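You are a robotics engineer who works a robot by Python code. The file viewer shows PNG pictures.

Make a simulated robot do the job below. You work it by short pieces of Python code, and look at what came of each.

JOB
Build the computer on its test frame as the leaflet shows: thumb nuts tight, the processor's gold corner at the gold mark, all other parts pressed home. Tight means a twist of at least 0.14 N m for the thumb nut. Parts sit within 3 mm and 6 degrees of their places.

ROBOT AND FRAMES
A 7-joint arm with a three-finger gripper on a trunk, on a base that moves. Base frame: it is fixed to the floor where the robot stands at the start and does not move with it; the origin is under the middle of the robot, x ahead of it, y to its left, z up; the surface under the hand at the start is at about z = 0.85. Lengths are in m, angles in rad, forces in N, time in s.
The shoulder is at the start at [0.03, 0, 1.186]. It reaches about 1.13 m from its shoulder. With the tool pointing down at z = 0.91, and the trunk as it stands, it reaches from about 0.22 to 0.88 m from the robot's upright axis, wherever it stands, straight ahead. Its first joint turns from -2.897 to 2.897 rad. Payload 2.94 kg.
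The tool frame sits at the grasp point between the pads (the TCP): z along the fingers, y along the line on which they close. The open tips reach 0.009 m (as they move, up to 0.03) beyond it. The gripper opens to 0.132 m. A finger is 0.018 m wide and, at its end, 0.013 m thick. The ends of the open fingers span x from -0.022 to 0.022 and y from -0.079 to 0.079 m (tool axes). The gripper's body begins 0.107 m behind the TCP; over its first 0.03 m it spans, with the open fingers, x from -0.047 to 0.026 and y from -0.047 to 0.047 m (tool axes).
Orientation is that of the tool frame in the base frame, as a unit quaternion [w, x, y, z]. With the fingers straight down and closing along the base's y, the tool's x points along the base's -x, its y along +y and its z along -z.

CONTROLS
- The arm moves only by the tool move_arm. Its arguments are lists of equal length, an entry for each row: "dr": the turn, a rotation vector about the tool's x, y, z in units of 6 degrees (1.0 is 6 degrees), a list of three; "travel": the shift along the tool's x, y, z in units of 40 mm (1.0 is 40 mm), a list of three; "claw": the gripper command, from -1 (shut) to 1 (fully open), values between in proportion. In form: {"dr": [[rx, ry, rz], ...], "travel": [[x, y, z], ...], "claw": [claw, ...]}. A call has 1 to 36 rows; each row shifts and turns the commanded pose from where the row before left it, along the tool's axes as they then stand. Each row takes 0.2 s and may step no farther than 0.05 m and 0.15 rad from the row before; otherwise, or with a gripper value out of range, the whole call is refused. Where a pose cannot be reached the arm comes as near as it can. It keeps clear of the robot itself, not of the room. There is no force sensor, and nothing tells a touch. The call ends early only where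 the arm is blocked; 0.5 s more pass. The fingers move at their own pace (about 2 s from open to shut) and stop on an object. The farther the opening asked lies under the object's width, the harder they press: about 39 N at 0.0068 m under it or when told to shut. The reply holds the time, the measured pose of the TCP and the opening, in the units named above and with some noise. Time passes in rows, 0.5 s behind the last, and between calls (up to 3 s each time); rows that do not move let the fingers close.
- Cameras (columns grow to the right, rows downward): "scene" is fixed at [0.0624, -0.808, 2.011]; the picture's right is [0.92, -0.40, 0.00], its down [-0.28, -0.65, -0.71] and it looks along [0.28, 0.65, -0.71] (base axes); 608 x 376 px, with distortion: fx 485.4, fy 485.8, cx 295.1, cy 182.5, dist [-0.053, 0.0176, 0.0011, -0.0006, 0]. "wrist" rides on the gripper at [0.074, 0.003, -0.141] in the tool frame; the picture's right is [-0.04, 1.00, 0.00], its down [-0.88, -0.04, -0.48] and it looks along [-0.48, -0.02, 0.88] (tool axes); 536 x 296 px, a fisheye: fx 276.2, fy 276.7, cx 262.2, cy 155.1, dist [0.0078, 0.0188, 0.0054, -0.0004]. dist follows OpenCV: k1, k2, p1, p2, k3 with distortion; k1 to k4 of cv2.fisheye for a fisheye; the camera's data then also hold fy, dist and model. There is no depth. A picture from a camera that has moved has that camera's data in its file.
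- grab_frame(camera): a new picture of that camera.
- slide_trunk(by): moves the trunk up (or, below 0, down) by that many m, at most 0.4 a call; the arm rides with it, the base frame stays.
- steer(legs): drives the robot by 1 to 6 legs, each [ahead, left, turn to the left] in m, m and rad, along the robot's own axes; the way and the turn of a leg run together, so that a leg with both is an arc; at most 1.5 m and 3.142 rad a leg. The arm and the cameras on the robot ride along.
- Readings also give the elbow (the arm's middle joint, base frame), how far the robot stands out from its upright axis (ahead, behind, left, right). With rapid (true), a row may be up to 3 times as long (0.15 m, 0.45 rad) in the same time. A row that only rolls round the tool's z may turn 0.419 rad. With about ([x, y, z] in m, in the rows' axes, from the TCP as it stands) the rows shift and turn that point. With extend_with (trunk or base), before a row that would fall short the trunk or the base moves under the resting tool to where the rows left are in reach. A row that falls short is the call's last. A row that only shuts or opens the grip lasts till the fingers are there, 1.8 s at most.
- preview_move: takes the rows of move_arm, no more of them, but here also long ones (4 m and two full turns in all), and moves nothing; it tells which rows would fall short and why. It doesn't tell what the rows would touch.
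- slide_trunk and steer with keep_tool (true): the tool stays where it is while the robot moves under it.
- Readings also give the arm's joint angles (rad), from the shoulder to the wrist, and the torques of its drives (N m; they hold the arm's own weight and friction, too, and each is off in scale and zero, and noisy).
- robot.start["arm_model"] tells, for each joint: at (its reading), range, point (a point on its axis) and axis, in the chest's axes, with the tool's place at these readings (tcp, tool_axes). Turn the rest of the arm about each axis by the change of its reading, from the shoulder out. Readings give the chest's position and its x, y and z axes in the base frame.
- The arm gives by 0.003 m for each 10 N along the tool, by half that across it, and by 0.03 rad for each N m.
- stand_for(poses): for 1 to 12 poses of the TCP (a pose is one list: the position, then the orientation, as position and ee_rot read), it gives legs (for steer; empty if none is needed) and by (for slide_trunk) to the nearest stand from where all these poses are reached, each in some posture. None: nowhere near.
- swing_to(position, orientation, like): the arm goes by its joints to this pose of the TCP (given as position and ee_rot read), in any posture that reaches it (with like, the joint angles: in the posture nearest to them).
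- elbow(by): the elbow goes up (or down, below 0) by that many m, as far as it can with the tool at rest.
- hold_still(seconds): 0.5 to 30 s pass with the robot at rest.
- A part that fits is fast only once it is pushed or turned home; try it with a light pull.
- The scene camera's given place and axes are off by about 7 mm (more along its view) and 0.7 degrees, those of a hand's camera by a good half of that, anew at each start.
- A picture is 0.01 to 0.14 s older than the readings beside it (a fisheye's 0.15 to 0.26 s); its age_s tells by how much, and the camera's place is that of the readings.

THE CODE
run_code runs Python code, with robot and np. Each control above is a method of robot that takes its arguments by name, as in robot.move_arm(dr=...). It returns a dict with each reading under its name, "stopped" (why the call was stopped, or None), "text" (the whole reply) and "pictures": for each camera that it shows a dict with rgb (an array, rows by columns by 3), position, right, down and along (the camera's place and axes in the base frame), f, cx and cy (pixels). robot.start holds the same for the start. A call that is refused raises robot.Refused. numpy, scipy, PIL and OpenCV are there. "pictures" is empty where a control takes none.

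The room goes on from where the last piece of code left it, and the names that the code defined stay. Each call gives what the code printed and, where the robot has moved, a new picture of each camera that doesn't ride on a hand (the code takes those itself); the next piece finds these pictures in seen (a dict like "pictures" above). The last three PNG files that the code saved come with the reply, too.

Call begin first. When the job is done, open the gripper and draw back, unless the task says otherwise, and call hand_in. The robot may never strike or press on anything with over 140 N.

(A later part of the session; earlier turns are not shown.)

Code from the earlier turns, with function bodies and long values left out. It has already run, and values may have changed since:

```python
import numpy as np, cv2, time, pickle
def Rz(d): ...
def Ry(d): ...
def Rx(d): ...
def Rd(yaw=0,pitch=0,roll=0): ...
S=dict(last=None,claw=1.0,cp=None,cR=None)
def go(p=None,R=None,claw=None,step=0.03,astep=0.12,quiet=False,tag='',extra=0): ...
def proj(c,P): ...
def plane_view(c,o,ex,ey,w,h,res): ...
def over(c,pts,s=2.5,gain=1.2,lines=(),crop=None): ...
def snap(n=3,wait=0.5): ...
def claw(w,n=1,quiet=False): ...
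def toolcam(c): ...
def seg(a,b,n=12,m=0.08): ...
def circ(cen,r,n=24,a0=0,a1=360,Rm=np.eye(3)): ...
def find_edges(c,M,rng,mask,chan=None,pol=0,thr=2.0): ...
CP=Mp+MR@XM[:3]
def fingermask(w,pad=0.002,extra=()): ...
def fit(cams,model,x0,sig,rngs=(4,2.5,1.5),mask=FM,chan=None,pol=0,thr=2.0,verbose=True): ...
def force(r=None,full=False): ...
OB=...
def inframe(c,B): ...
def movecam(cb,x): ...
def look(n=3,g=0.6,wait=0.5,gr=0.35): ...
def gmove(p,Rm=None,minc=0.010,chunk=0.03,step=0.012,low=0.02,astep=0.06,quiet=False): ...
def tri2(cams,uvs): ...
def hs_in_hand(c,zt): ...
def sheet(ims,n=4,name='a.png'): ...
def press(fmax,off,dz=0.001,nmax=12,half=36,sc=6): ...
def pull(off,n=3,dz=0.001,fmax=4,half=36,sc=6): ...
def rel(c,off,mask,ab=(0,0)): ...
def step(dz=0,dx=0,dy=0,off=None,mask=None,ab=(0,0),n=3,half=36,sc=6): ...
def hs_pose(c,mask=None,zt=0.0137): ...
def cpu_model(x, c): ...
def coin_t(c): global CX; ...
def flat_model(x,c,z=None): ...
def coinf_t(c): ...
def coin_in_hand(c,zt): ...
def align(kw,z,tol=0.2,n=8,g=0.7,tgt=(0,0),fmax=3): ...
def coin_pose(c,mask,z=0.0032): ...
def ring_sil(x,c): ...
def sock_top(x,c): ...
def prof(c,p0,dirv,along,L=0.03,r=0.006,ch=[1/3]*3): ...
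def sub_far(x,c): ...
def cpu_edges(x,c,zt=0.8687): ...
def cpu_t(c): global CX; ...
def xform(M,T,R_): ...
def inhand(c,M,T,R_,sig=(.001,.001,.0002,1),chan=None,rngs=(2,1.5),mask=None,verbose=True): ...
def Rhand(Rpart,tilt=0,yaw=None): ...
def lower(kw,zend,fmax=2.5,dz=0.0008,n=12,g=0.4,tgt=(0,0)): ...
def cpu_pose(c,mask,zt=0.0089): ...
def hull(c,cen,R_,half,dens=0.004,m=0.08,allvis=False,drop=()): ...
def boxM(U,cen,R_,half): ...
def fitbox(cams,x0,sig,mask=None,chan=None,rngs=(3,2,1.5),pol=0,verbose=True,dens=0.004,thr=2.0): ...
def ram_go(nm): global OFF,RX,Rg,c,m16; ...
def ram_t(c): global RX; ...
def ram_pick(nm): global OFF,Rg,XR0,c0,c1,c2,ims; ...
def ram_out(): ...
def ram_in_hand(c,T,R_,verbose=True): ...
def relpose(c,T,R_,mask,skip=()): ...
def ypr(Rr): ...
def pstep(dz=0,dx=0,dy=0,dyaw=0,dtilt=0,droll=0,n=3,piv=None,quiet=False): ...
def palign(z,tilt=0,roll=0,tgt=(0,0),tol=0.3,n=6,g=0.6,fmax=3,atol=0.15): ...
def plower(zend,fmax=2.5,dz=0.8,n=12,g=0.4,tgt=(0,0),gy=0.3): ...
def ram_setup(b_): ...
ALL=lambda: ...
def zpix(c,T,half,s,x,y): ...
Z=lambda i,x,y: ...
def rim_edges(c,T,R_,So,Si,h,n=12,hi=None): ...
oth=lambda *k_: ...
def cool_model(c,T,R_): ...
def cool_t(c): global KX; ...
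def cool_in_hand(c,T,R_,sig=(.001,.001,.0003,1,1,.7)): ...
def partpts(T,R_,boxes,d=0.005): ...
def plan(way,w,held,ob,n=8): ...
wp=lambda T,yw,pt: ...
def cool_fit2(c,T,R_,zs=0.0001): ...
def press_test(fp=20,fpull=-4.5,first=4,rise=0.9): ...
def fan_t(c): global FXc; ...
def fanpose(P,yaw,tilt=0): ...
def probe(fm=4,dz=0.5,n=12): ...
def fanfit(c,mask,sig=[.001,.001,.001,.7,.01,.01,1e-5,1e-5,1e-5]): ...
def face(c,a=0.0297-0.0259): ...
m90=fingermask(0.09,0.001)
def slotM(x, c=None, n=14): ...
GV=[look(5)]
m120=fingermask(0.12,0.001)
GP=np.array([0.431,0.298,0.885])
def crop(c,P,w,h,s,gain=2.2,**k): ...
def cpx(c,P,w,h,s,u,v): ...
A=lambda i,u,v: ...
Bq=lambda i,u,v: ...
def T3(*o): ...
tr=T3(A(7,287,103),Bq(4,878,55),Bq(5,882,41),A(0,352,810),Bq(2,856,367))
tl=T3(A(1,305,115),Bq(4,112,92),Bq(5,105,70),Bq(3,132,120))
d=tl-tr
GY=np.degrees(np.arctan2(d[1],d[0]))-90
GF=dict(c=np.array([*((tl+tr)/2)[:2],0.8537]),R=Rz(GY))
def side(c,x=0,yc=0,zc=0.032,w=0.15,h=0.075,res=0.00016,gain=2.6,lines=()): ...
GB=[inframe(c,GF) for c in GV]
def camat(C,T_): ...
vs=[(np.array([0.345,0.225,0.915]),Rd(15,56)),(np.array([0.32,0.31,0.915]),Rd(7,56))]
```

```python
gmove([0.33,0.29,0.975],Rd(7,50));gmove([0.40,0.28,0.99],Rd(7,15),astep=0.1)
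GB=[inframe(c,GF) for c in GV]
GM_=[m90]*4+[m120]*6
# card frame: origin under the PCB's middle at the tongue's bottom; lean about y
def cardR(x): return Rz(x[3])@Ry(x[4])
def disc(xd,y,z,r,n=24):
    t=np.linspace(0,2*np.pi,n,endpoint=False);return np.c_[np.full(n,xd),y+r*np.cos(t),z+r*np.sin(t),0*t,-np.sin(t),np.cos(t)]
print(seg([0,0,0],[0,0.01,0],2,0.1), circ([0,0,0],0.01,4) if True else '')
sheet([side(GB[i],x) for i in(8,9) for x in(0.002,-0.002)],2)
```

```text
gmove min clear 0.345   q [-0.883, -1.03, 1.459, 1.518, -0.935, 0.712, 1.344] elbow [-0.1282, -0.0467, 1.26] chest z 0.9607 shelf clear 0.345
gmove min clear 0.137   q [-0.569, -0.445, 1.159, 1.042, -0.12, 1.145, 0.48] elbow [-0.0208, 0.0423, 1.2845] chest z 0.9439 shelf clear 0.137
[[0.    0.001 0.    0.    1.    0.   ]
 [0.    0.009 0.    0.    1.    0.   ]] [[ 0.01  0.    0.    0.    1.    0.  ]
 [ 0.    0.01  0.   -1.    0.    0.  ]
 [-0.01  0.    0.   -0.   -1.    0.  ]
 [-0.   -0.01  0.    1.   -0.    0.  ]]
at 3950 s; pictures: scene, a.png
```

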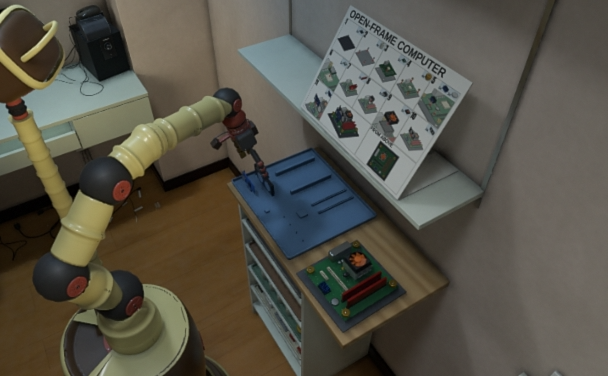

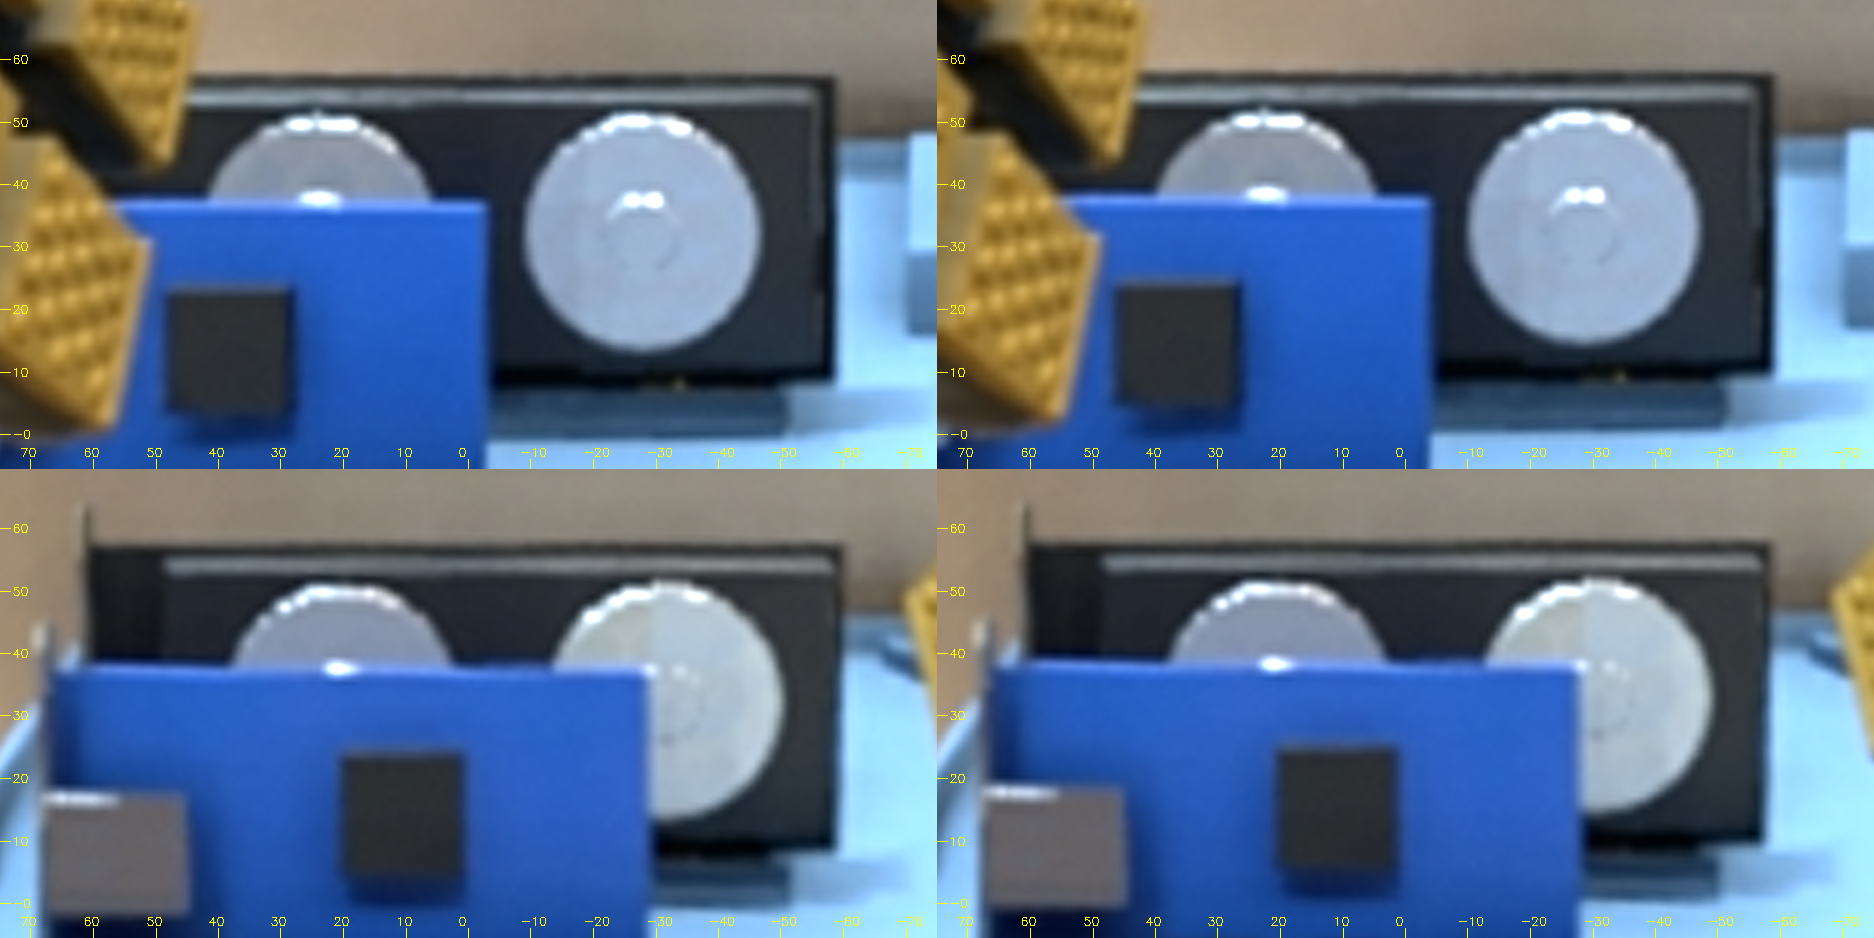

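```python
def rayhit(C,P,b,pad=0.0):
    "does the segment C->P (shortened) pass through the axis-aligned box b"
    lo=np.array(b[0::2])-pad;hi=np.array(b[1::2])+pad;d=P-C;d=np.where(np.abs(d)<1e-12,1e-12,d)
    t1=(lo-C)/d;t2=(hi-C)/d;tn=np.minimum(t1,t2).max(1);tf=np.maximum(t1,t2).min(1);return (tn<tf)&(tn<1-0.0015/np.linalg.norm(d,axis=1))&(tf>0)
def behind(C,P,b,pad=0.0):
    lo=np.array(b[0::2])-pad;hi=np.array(b[1::2])+pad;d=P-C;d=np.where(np.abs(d)<1e-12,1e-12,d)
    t1=(lo-C)/d;t2=(hi-C)/d;tn=np.minimum(t1,t2).max(1);tf=np.maximum(t1,t2).min(1);return (tn<tf)&(tf>0)
bc=lambda b:((np.array(b[0::2])+np.array(b[1::2]))/2,(np.array(b[1::2])-np.array(b[0::2]))/2)
def selU(C,boxes,occ=(),dens=0.003,nobg=None):
    "unit silhouette samples per box that the camera at C (model frame) sees"
    out={}
    for k,b in boxes.items():
        ce,h=bc(b);U=hull(dict(position=C),ce,np.eye(3),h,dens);P=U[:,:3]*h+ce;ok=np.ones(len(P),bool)
        for k2,b2 in boxes.items():
            if k2!=k:
                ok&=~rayhit(C,P,b2,0.0006)
                if nobg and k in nobg and k2 in nobg[k]: ok&=~behind(C,P,b2,0.0007)
        for b2 in occ: ok&=~rayhit(C,P,b2,0.002)
        out[k]=U[ok]
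    return out
def boxesM(Us,boxes): return np.vstack([boxM(U,bc(boxes[k])[0],np.eye(3),bc(boxes[k])[1]) for k,U in Us.items()])
# parameters (mm)
gp0=dict(cx=(2.9,1.5),cy=(0,0.01),cz=(0.3,1),yaw=(0,0.6),lean=(-3,2),pt=(0.8,0.1),py0=(-58.6,1),py1=(59.8,1),pz0=(8,0.7),pz1=(57.2,1),sx0=(-5.8,1),sx1=(3.8,1),sy0=(-56,1),sy1=(48,1),sz0=(11,1),sz1=(55,1),
 bx0=(-6,1.5),bx1=(5,1.5),bt=(1,0.3),bz0=(8,2),bz1=(63,2),dx=(-6.5,1),d1=(20.5,1),d2=(-29.3,1),dz=(33,1),dr=(18,1),tx=(2.9,1.5),ty=(-5.35,1),tw=(7,1),tl=(90.5,1),th=(5.8,0.5),tz=(0.3,1))
gk=list(gp0)
def gboxes(p):
    return {k:np.array(v)*1e-3 for k,v in dict(pcb=[-p['pt'],p['pt'],p['py0'],p['py1'],p['pz0'],p['pz1']],sh=[p['sx0'],p['sx1'],p['sy0'],p['sy1'],p['sz0'],p['sz1']],br=[p['bx0'],p['bx1'],p['py1'],p['py1']+p['bt'],p['bz0'],p['bz1']]).items()}
gstand=lambda p:np.array([p['tx']-p['tw']/2,p['tx']+p['tw']/2,p['ty']-p['tl']/2,p['ty']+p['tl']/2,p['tz'],p['tz']+p['th']])*1e-3
gpose=lambda p:(np.array([p['cx'],p['cy'],p['cz']])*1e-3,Rz(p['yaw'])@Ry(p['lean']))
NETocc=np.array([-0.058,-0.044,-0.024,0.072,0,0.047])
def jointfit(cams,masks,p0,select,model,rngs=(2.5,2,1.5,1.2),cs=(0.0007,0.0035),cen=np.zeros(3)):
    ks=list(p0);x0=np.array([p0[k][0] for k in ks],float);sg=np.array([p0[k][1] for k in ks],float);n=len(ks);z=np.zeros(n+6*len(cams));cs6=np.repeat(cs,3)
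    P=lambda z:dict(zip(ks,x0+z[:n]*sg));cam=lambda z,i:movecam(cams[i],z[n+6*i:n+6*i+6]*cs6)
    for rng in rngs:
        p=P(z);sel=[select(p,cam(z,i)) for i in range(len(cams))];E=[find_edges(cam(z,i),model(p,sel[i]),rng,masks[i],None,0,2.5) for i in range(len(cams))]
        def raw1(z,i):
            e,nn,ok=E[i];return ((proj(cam(z,i),model(P(z),sel[i])[:,:3])-e)*nn).sum(1)[ok]
        for sc_ in(max(rng/2,.4),max(rng/4,.35),.35):
            H=np.eye(len(z));g=z.copy();rs=[]
            for i in range(len(cams)):
                r=raw1(z,i);rs.append(r);idx=list(range(n))+list(range(n+6*i,n+6*i+6));Jm=np.zeros((len(r),len(idx)))
                for j,ii in enumerate(idx):
                    zz=z.copy();zz[ii]+=1e-3;Jm[:,j]=(raw1(zz,i)-r)/1e-3
                w=1/(1+(r/sc_)**2)/0.5**2;H[np.ix_(idx,idx)]+=Jm.T@(Jm*w[:,None]);g[idx]+=Jm.T@(w*r)
            z=z-np.linalg.solve(H,g)
    p=P(z);sd=np.sqrt(np.diag(np.linalg.inv(H)))[:n]*sg
    print({k:(round(float(p[k]),2),round(float(s),2)) for k,s in zip(ks,sd)});print([(len(r),round(float(np.median(np.abs(r))),2)) for r in rs]);print((z[n:].reshape(-1,6)).round(1))
    return p,[cam(z,i) for i in range(len(cams))],sel
def gselect(p,c):
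    T,R_=gpose(p);C=R_.T@(c['position']-T);bx=gboxes(p);Us=selU(C,bx,[NETocc],nobg={'sh':['pcb'],'pcb':['sh'],'br':['pcb','sh']})
    D=np.vstack([disc(p['dx']*1e-3,p[k]*1e-3,p['dz']*1e-3,p['dr']*1e-3) for k in('d1','d2')]);okd=~rayhit(C,D[:,:3],NETocc,0.002)&(C[0]<-0.05)
    st=gstand(p);Ut=selU(c['position'],dict(st=st),[NETocc]+[b+np.repeat(T,2) for b in bx.values()])
    return Us,okd,Ut
def gmodel(p,s):
    T,R_=gpose(p);Us,okd,Ut=s;D=np.vstack([disc(p['dx']*1e-3,p[k]*1e-3,p['dz']*1e-3,p['dr']*1e-3) for k in('d1','d2')])[okd]
    return np.vstack([xform(np.vstack([boxesM(Us,gboxes(p)),D]),T,R_),boxesM(Ut,dict(st=gstand(p)))])
gp,GC,gs=jointfit(GB,GM_,gp0,gselect,gmodel)
def dots(c,M,P,w,h,s,gain=2.2):
    a=crop(c,P,w,h,s,gain);q=np.array([535,295])-proj(c,np.array(P));x0=int(np.clip(q[0]-w//2,0,536-w));y0=int(np.clip(q[1]-h//2,0,296-h));a=a.copy()
    for u in (np.array([535,295])-proj(c,M[:,:3])-[x0,y0]+.5)*s-.5: cv2.circle(a,(int(u[0]*16),int(u[1]*16)),20,(255,0,255),-1,cv2.LINE_AA,4)
    return a
sheet([dots(GC[i],gmodel(gp,gs[i]),[0,0,0.03],100,180,6) for i in(0,1,7)],3,'a.png')
sheet([dots(GC[i],gmodel(gp,gs[i]),[0,0,0.03],190,110,5) for i in(2,3,4,5,6,8)],2,'b.png')
```

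```text
{'cx': (3.06, 0.3), 'cy': (-0.0, 0.01), 'cz': (0.74, 0.46), 'yaw': (-0.13, 0.08), 'lean': (-3.0, 0.13), 'pt': (0.87, 0.06), 'py0': (-59.13, 0.22), 'py1': (60.48, 0.26), 'pz0': (7.03, 0.4), 'pz1': (56.94, 0.38), 'sx0': (-6.16, 0.11), 'sx1': (3.72, 0.12), 'sy0': (-55.93, 0.27), 'sy1': (47.49, 0.3), 'sz0': (12.61, 0.45), 'sz1': (55.72, 0.41), 'bx0': (-5.49, 0.13), 'bx1': (6.09, 0.14), 'bt': (0.56, 0.14), 'bz0': (7.78, 0.6), 'bz1': (62.03, 0.41), 'dx': (-7.37, 0.14), 'd1': (20.32, 0.22), 'd2': (-29.44, 0.22), 'dz': (33.65, 0.39), 'dr': (18.24, 0.05), 'tx': (2.73, 0.55), 'ty': (-5.51, 0.23), 'tw': (7.15, 0.94), 'tl': (90.87, 0.29), 'th': (5.78, 0.39), 'tz': (0.09, 0.38)}
[(115, 0.25), (132, 0.24), (160, 0.14), (168, 0.18), (85, 0.17), (73, 0.18), (180, 0.1), (111, 0.25), (100, 0.09), (91, 0.19)]
[[ 0.6 -0.7 -0.9 -0.  -1.5  0.2]
 [-0.2 -0.3  0.6  0.  -1.   0.4]
 [ 0.4 -0.3  0.  -0.1  0.9  0.4]
 [ 1.  -0.  -0.1 -0.   0.3 -0.2]
 [ 0.4  0.6 -0.7 -0.1  0.6 -0.2]
 [ 0.1 -0.4 -0.4 -0.5  0.2 -0.1]
 [-0.5 -0.3  0.9  0.1  0.6 -0.3]
 [-1.7  0.3  0.9 -0.2 -0.4 -0.4]
 [-0.1  0.4 -0.1  0.   0.2 -0. ]
 [ 0.   0.1 -0.1 -0.1  0.  -0.2]]
at 3950 s; pictures: a.png, b.png
```

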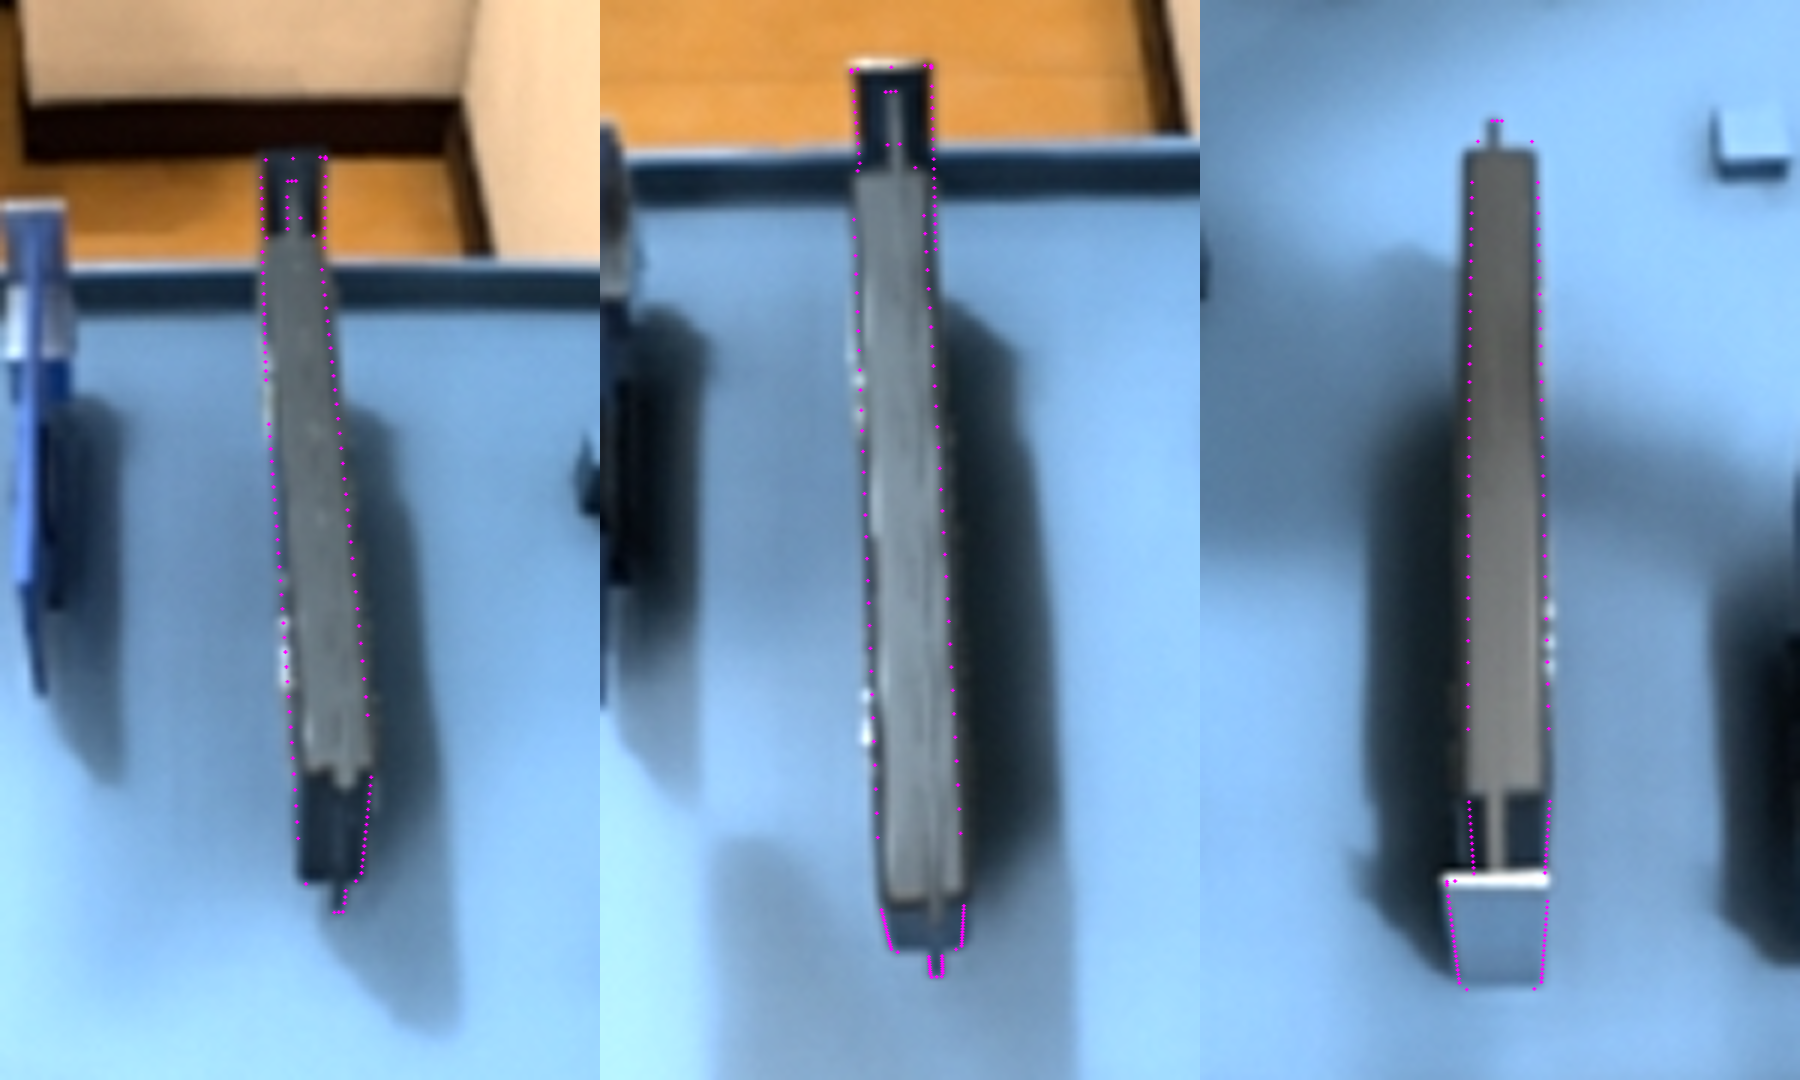

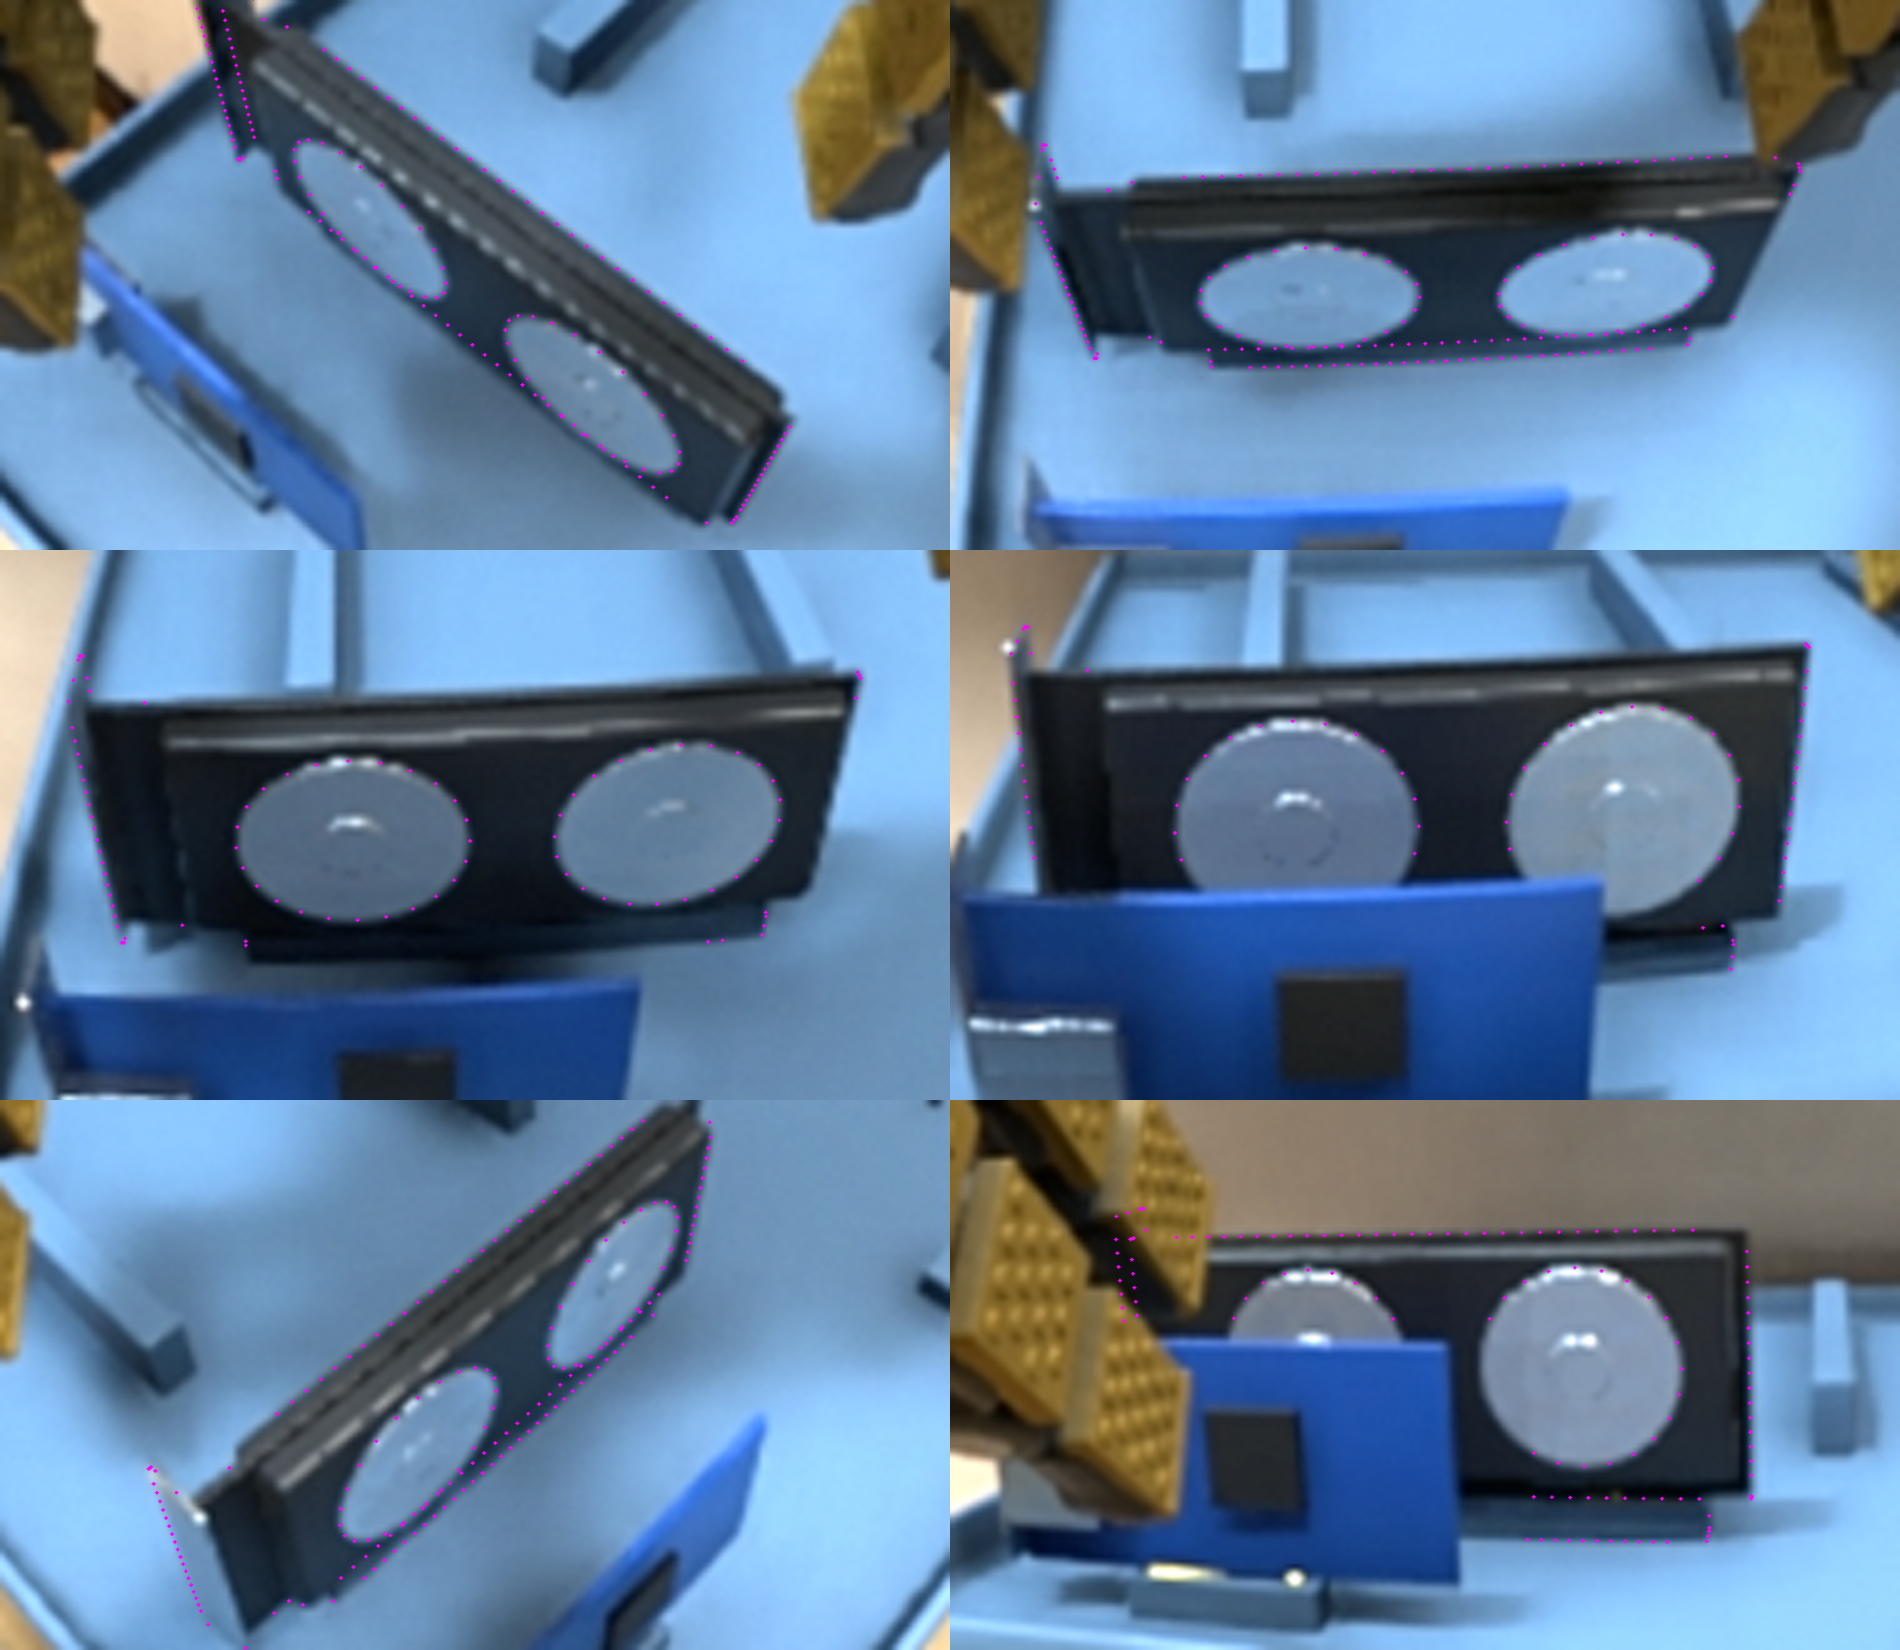

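```python
# card frame: origin at the middle of the tongue's bottom edge
GBX={k:np.array(v)*1e-3 for k,v in dict(pcb=[-.85,.85,-53.6,66.0,7.8,57.7],sh=[-6.2,3.8,-50.4,53.0,13.3,56.3],br=[-5.7,5.9,66,66.8,8.3,62.8]).items()}
Tg=GF['c']+GF['R']@np.array([0.00306,-0.0055,0]);Rg_=GF['R']@Rz(-0.13)@Ry(-3.0);GYaw=GY-0.13
def cardfit(c,BX,T,R_,sig,mask,rngs=(2.5,1.5,1.2),verbose=True,nobg=None,piv=np.zeros(3),chan=None):
    "x: shift in card axes, turn (deg) about card z, y, x at piv"
    pose=lambda x:(lambda Rn:(T+R_@(x[:3]+piv)-Rn@piv,Rn))(R_@Rz(x[3])@Ry(x[4])@Rx(x[5]))
    Us=selU(R_.T@(c['position']-T),BX,dens=0.002,nobg=nobg);M=boxesM(Us,BX)
    x=fit([c],lambda x,c:xform(M,*pose(x)),np.zeros(6),sig,mask=mask,rngs=rngs,verbose=False,chan=chan)
    if verbose: print('card d mm',(x[:3]*1e3).round(2),'deg',x[3:].round(2))
    return (*pose(x),xform(M,*pose(x)))
NB={'sh':['pcb'],'pcb':['sh'],'br':['pcb','sh']}
OB['gpu']=(Tg+Rg_@[-0.001,0.0066,0.035],GYaw,np.array([0.008,0.061,0.028]))
Rgrip=Rd(GYaw+90,0);Pg=GF['c']+GF['R']@np.array([0.0017,-0.005,0.036+0.029]);print(Pg)
gmove([0.42,0.29,0.985],Rd(60,3),astep=0.1);claw(0.03);gmove(Pg+[0,0,0.04],Rgrip,astep=0.1)
m30=fingermask(0.03,0.001);c=look(5)
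T1,R1,M=cardfit(c,GBX,Tg,Rg_,[.0015,.0015,.0005,.5,.3,.1],m30,nobg=NB,piv=np.array([0,0,0.05]))
sheet([dots(c,M,Tg+[0,0,0.04],160,240,4)],1)
```

```text
[0.4351 0.2903 0.9187]
gmove min clear 0.055   q [-0.499, -0.178, 1.009, 0.895, 0.033, 1.363, -0.557] elbow [0.0446, 0.0722, 1.2789] chest z 0.9384 shelf clear 0.055
claw 0.0300 t=3956 p [0.4208 0.2876 0.9858] open 0.0294  err mm [ 0.8 -2.4  0.8] deg [0.09 0.27 0.17] 
gmove min clear 0.030   q [-0.503, -0.087, 0.981, 0.874, 0.0, 1.367, -1.192] elbow [0.0676, 0.0879, 1.2712] chest z 0.9384 shelf clear 0.030
card d mm [ 0.3   0.77 -1.63] deg [-0.28  0.42 -0.01]
at 3961 s; pictures: scene, a.png
```

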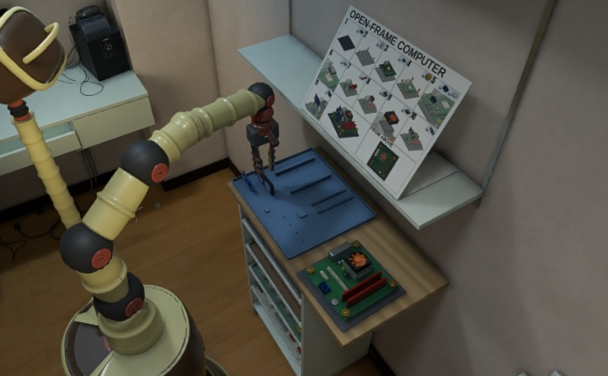

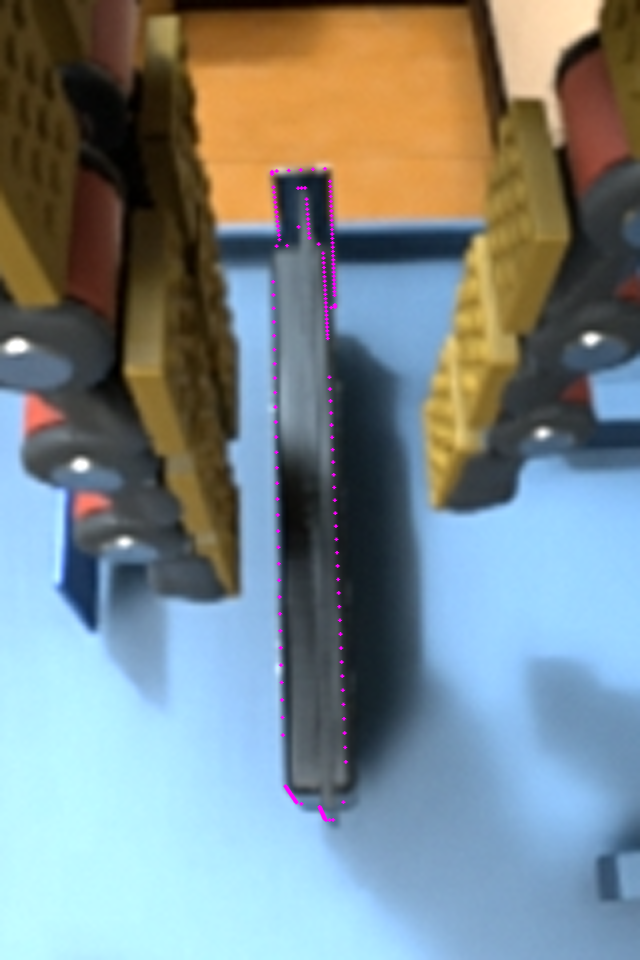

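```python
gmove(Pg+[0,0,0.015],Rgrip,step=0.006);c=look(4)
T1,R1,M=cardfit(c,GBX,Tg,Rg_,[.0015,.0015,.0005,.5,.3,.1],m30,nobg=NB,piv=np.array([0,0,0.05]));ims=[dots(c,M,Tg+[0,0,0.04],140,270,4)]
def rep(c,T1,R1): 
    print('tongue in tool',(c['tR'].T@(T1-c['tp'])*1e3).round(2),'top',(c['tR'].T@(T1+R1@[-0.0012,0,0.056]-c['tp'])*1e3).round(2),'axes',(c['tR'].T@R1).round(3).tolist())
rep(c,T1,R1)
gmove(Pg,Rgrip,step=0.005);c=look(4);print(c['F'])
T1,R1,M=cardfit(c,GBX,Tg,Rg_,[.0015,.0015,.0005,.5,.3,.1],m30,nobg=NB,piv=np.array([0,0,0.05]));ims.append(dots(c,M,Tg+[0,0,0.04],140,270,4));rep(c,T1,R1)
ims.append(crop(c,Tg+[0,0,0.04],140,270,4));sheet(ims,3)
```

```text
gmove min clear 0.031   q [-0.506, -0.091, 1.007, 0.897, 0.0, 1.321, -1.185] elbow [0.0694, 0.0926, 1.2653] chest z 0.9384 shelf clear 0.031
card d mm [ 0.38  0.94 -1.03] deg [-0.13 -0.16 -0.07]
tongue in tool [-0.1  -1.8  81.37] top [-0.26  2.36 25.51] axes [[0.002, -1.0, -0.003], [-0.999, -0.002, 0.053], [-0.053, 0.003, -0.999]]
gmove min clear 0.035   q [-0.508, -0.089, 1.023, 0.909, 0.0, 1.293, -1.185] elbow [0.0737, 0.0913, 1.2604] chest z 0.9384 shelf clear 0.035
[-0.1325 -0.2074 -0.0259]
card d mm [-0.67 -0.57  0.67] deg [ 0.08 -0.82 -0.03]
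tongue in tool [ 1.72 -2.95 65.62] top [1.61 1.91 9.82] axes [[-0.001, -1.0, -0.002], [-0.998, 0.001, 0.065], [-0.065, 0.002, -0.998]]
at 3965 s; pictures: scene, a.png
```

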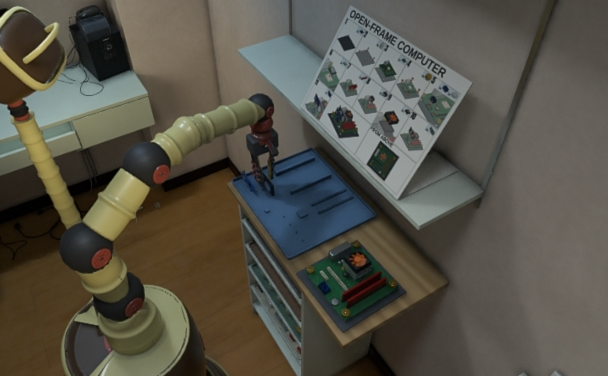

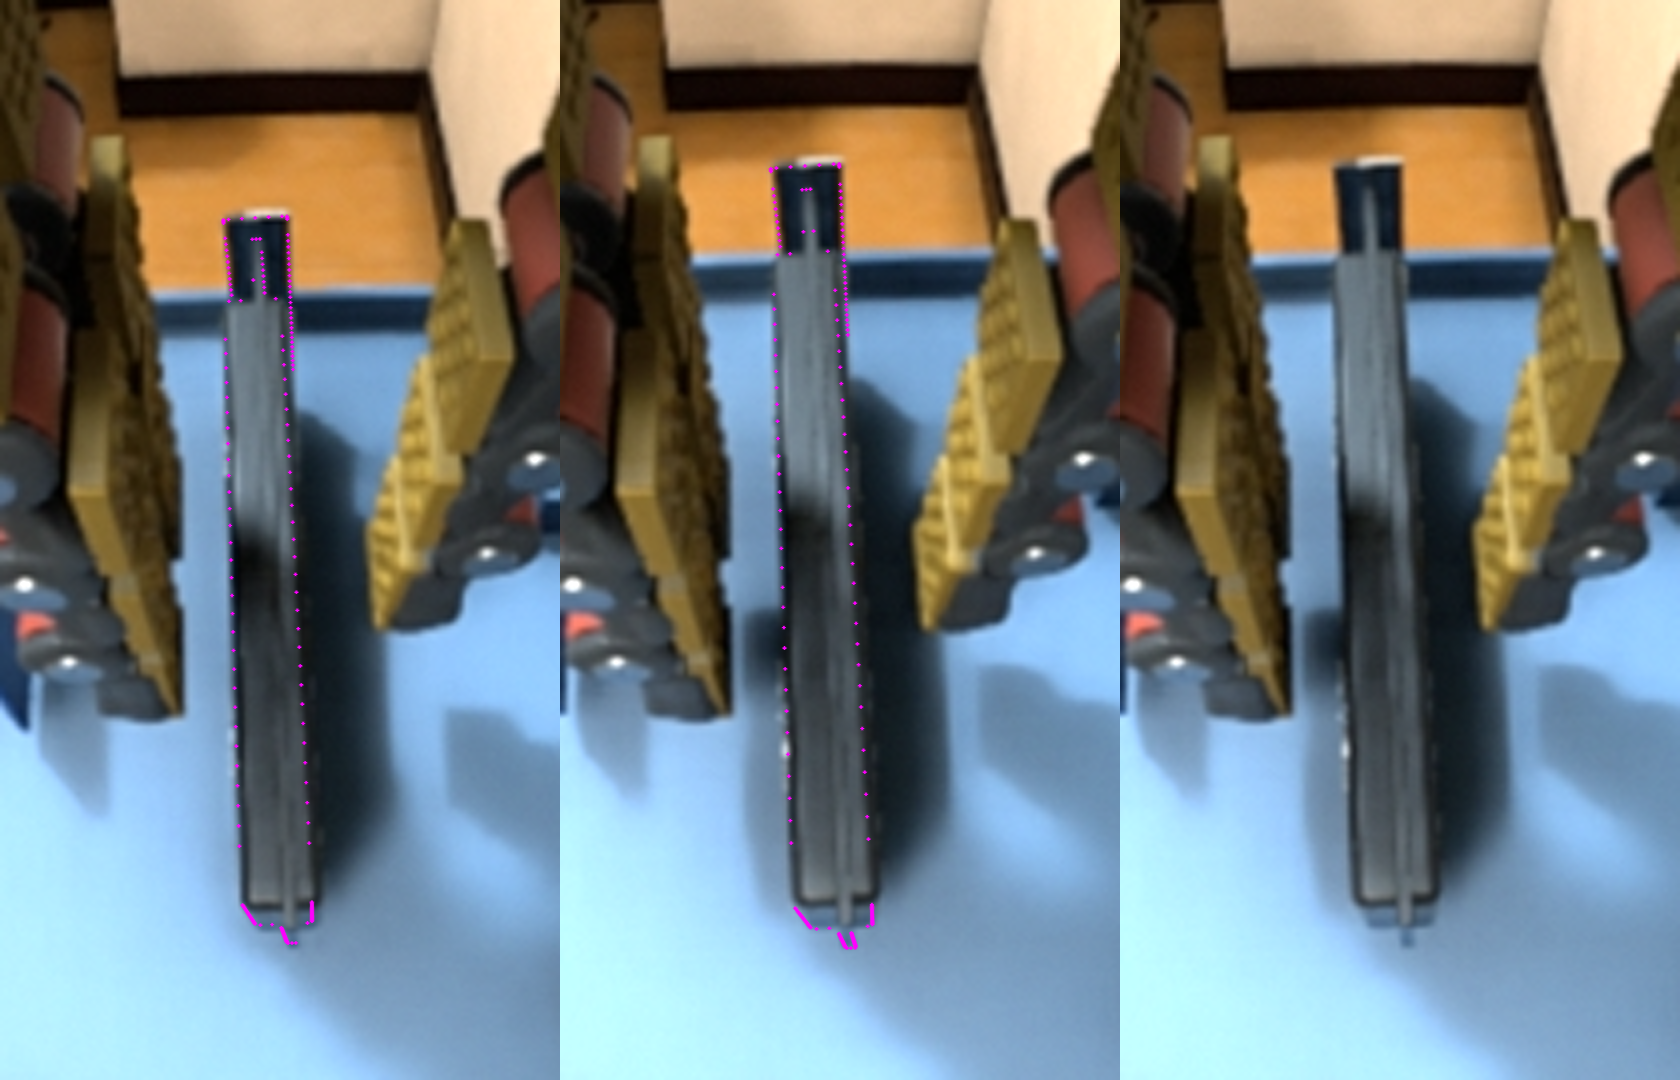

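```python
cpre=c
claw(0.017);claw(0.002);c1=look(5);print(c1['F'],c1['e']*1e3,c1['r']['opening'])
sheet([crop(x,Tg+[0,0,0.04],140,270,4) for x in(cpre,c1)],2)
```

```text
claw 0.0170 t=3966 p [0.4324 0.2923 0.9206] open 0.017  err mm [-1.   1.6  0.6] deg [-0.03  0.02  0.03] 
claw 0.0020 t=3967 p [0.4327 0.2914 0.9207] open 0.0121  err mm [-0.7  0.7  0.7] deg [-0.11 -0.06  0.03] 
[ 0.4571 -0.3058 -0.0903] [0.3525 0.4076 0.3198] 0.0121
at 3967 s; pictures: scene, a.png
```

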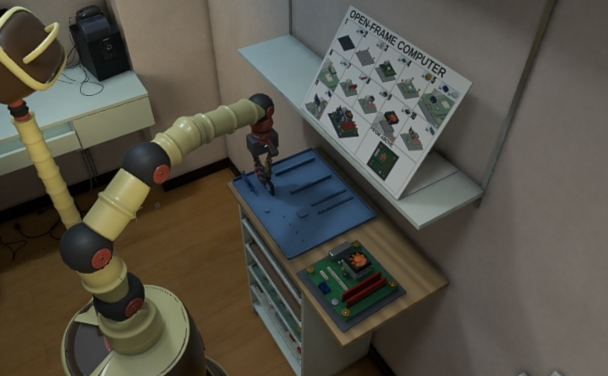

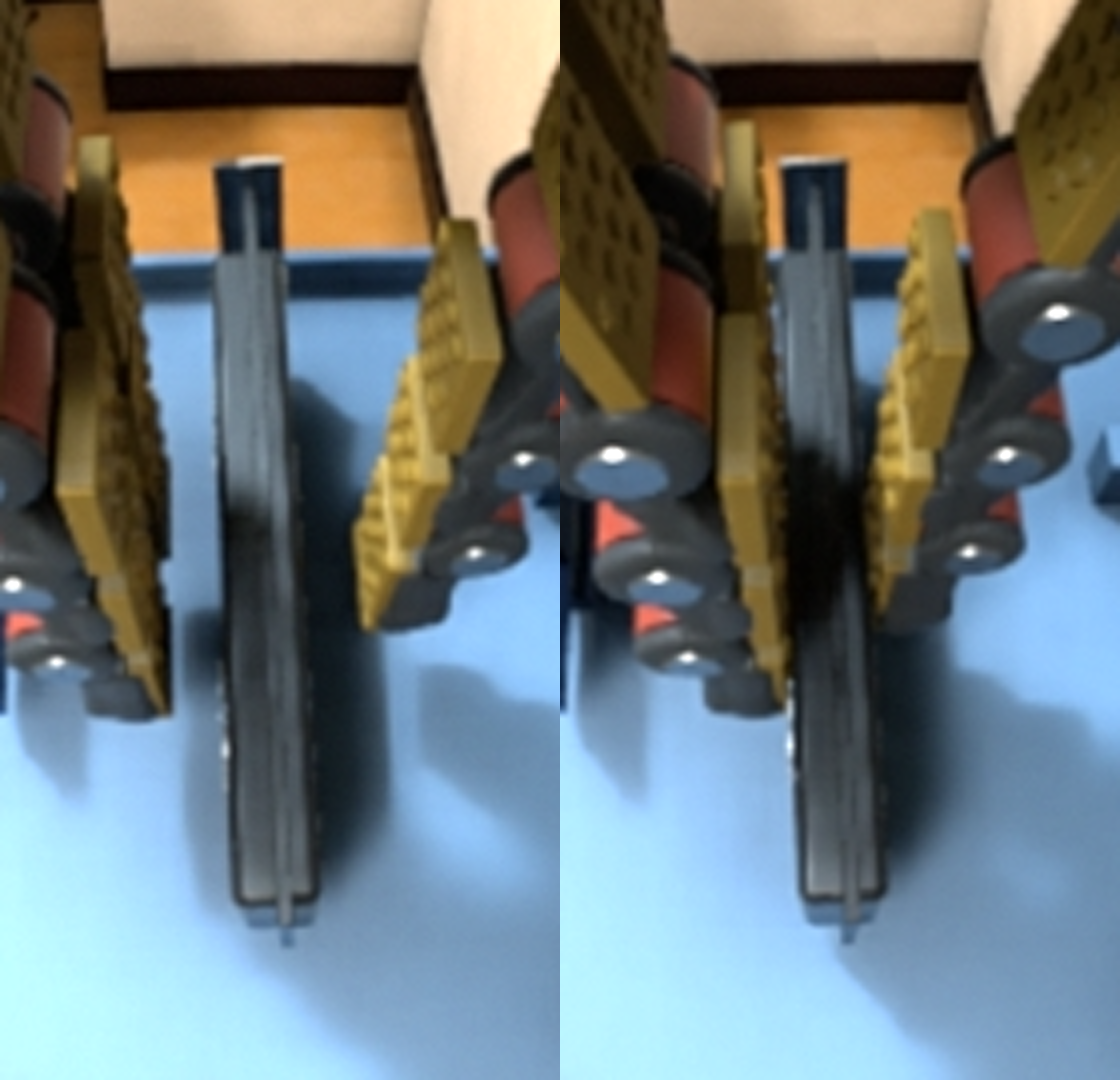

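```python
LV=[c1]
for dz in(0.003,0.004,0.005):
    go(S['cp']+[0,0,dz],step=0.003,quiet=True);c=snap(4);print(force(c['r']).round(1),((c['tp']-S['cp'])*1e3).round(1),c['r']['opening']);LV.append(c)
OB.pop('gpu')
gmove(S['cp']+Rz(GYaw)@[0.0,-0.0,0.004]);LV.append(look(4))
gmove(S['cp']+Rz(GYaw)@[0.008,-0.06,0.0]);LV.append(look(5))
gmove(S['cp']+Rz(GYaw)@[-0.008,-0.06,0.0]);LV.append(look(5))
sheet([over(c,[],3.3,2.0,crop=(200,10,340,296)) for c in LV[:1]+LV[4:]],4)
```

```text
[ 0.4  0.2 -0.8] [-0.4  0.7 -2.1] 0.0121
[ 0.1 -0.2 -1.2] [-0.1 -0.4 -1.7] 0.0121
[-0.3 -0.2 -0.9] [ 0.4  1.  -1. ] 0.0121
gmove min clear 0.031   q [-0.508, -0.086, 0.995, 0.894, 0.0, 1.335, -1.185] elbow [0.0702, 0.0913, 1.2615] chest z 0.9334 shelf clear 0.031
gmove min clear 0.025   q [-0.407, -0.127, 1.009, 0.948, 0.0, 1.309, -1.286] elbow [0.065, 0.0667, 1.2739] chest z 0.9398 shelf clear 0.025
gmove min clear 0.027   q [-0.307, -0.19, 1.025, 1.012, 0.0, 1.292, -1.384] elbow [0.0537, 0.0464, 1.2801] chest z 0.9395 shelf clear 0.032
at 3980 s; pictures: scene, a.png
```

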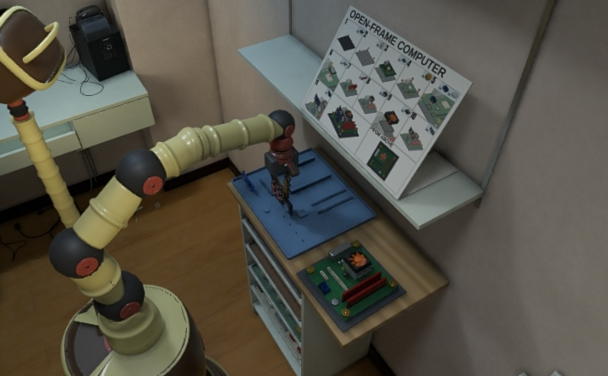

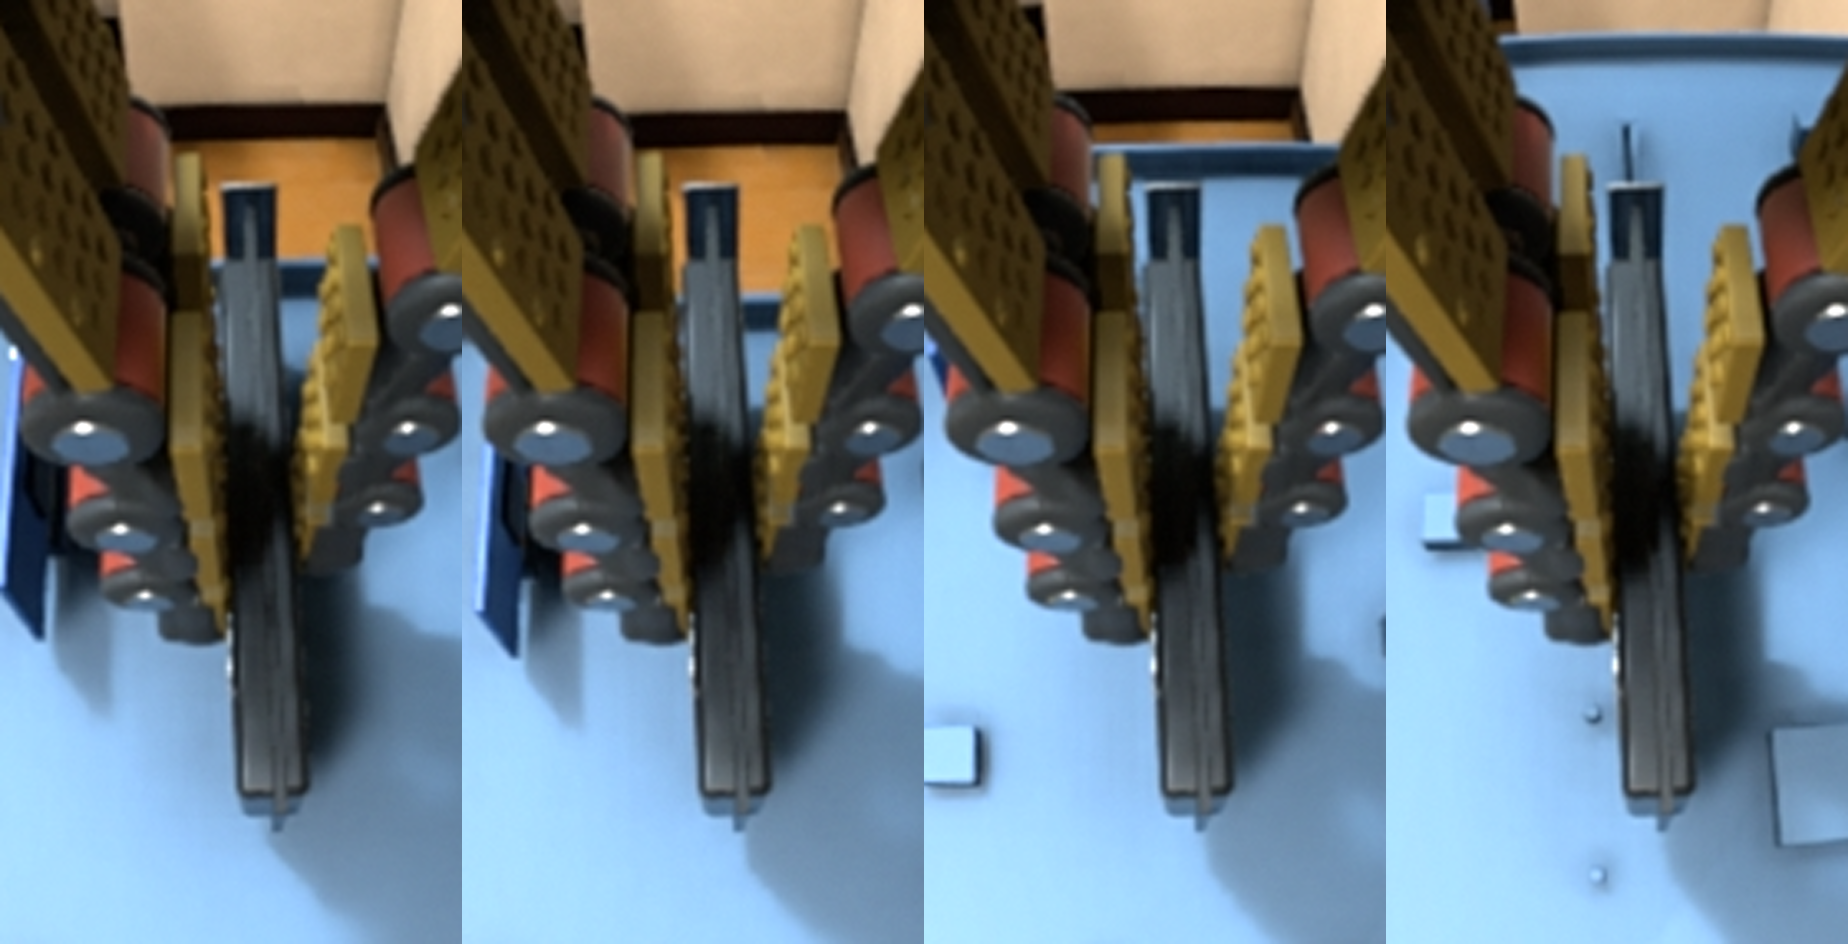

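```python
avg=dict(LV[-1]);avg.pop('spl',None);avg['rgb']=np.mean([c['rgb'].astype(np.float32) for c in LV[-2:]],0);tc=toolcam(avg)
TG0=c1['tR'].T@(GF['c']+GF['R']@np.array([0.0029,-0.0055,0.0])-c1['tp']);RG0=c1['tR'].T@Rz(GYaw);print(TG0*1e3,RG0.round(4))
m12=fingermask(0.012,0.0)
def wire(BX,T,R_):
    L=[]
    for b in BX.values():
        for z in(b[4],b[5]): L.append(np.array([[b[0],b[2],z],[b[1],b[2],z],[b[1],b[3],z],[b[0],b[3],z],[b[0],b[2],z]]))
        for x in(b[0],b[1]):
            for y in(b[2],b[3]): L.append(np.array([[x,y,b[4]],[x,y,b[5]]]))
    out=[]
    for l in L:
        l=np.vstack([np.linspace(l[i],l[i+1],12) for i in range(len(l)-1)]);out.append(l@R_.T+T)
    return out
wl=wire(GBX,TG0,RG0)
sheet([over(tc,[],14,2.0,lines=l,crop=cr) for cr in((255,58,297,100),(262,228,304,270)) for l in((),wl)],2)
```

```text
[ 1.1371 -2.5375 66.4983] [[ 0.0004 -1.      0.0016]
 [-1.     -0.0004 -0.0013]
 [ 0.0013 -0.0016 -1.    ]]
at 3980 s; pictures: a.png
```

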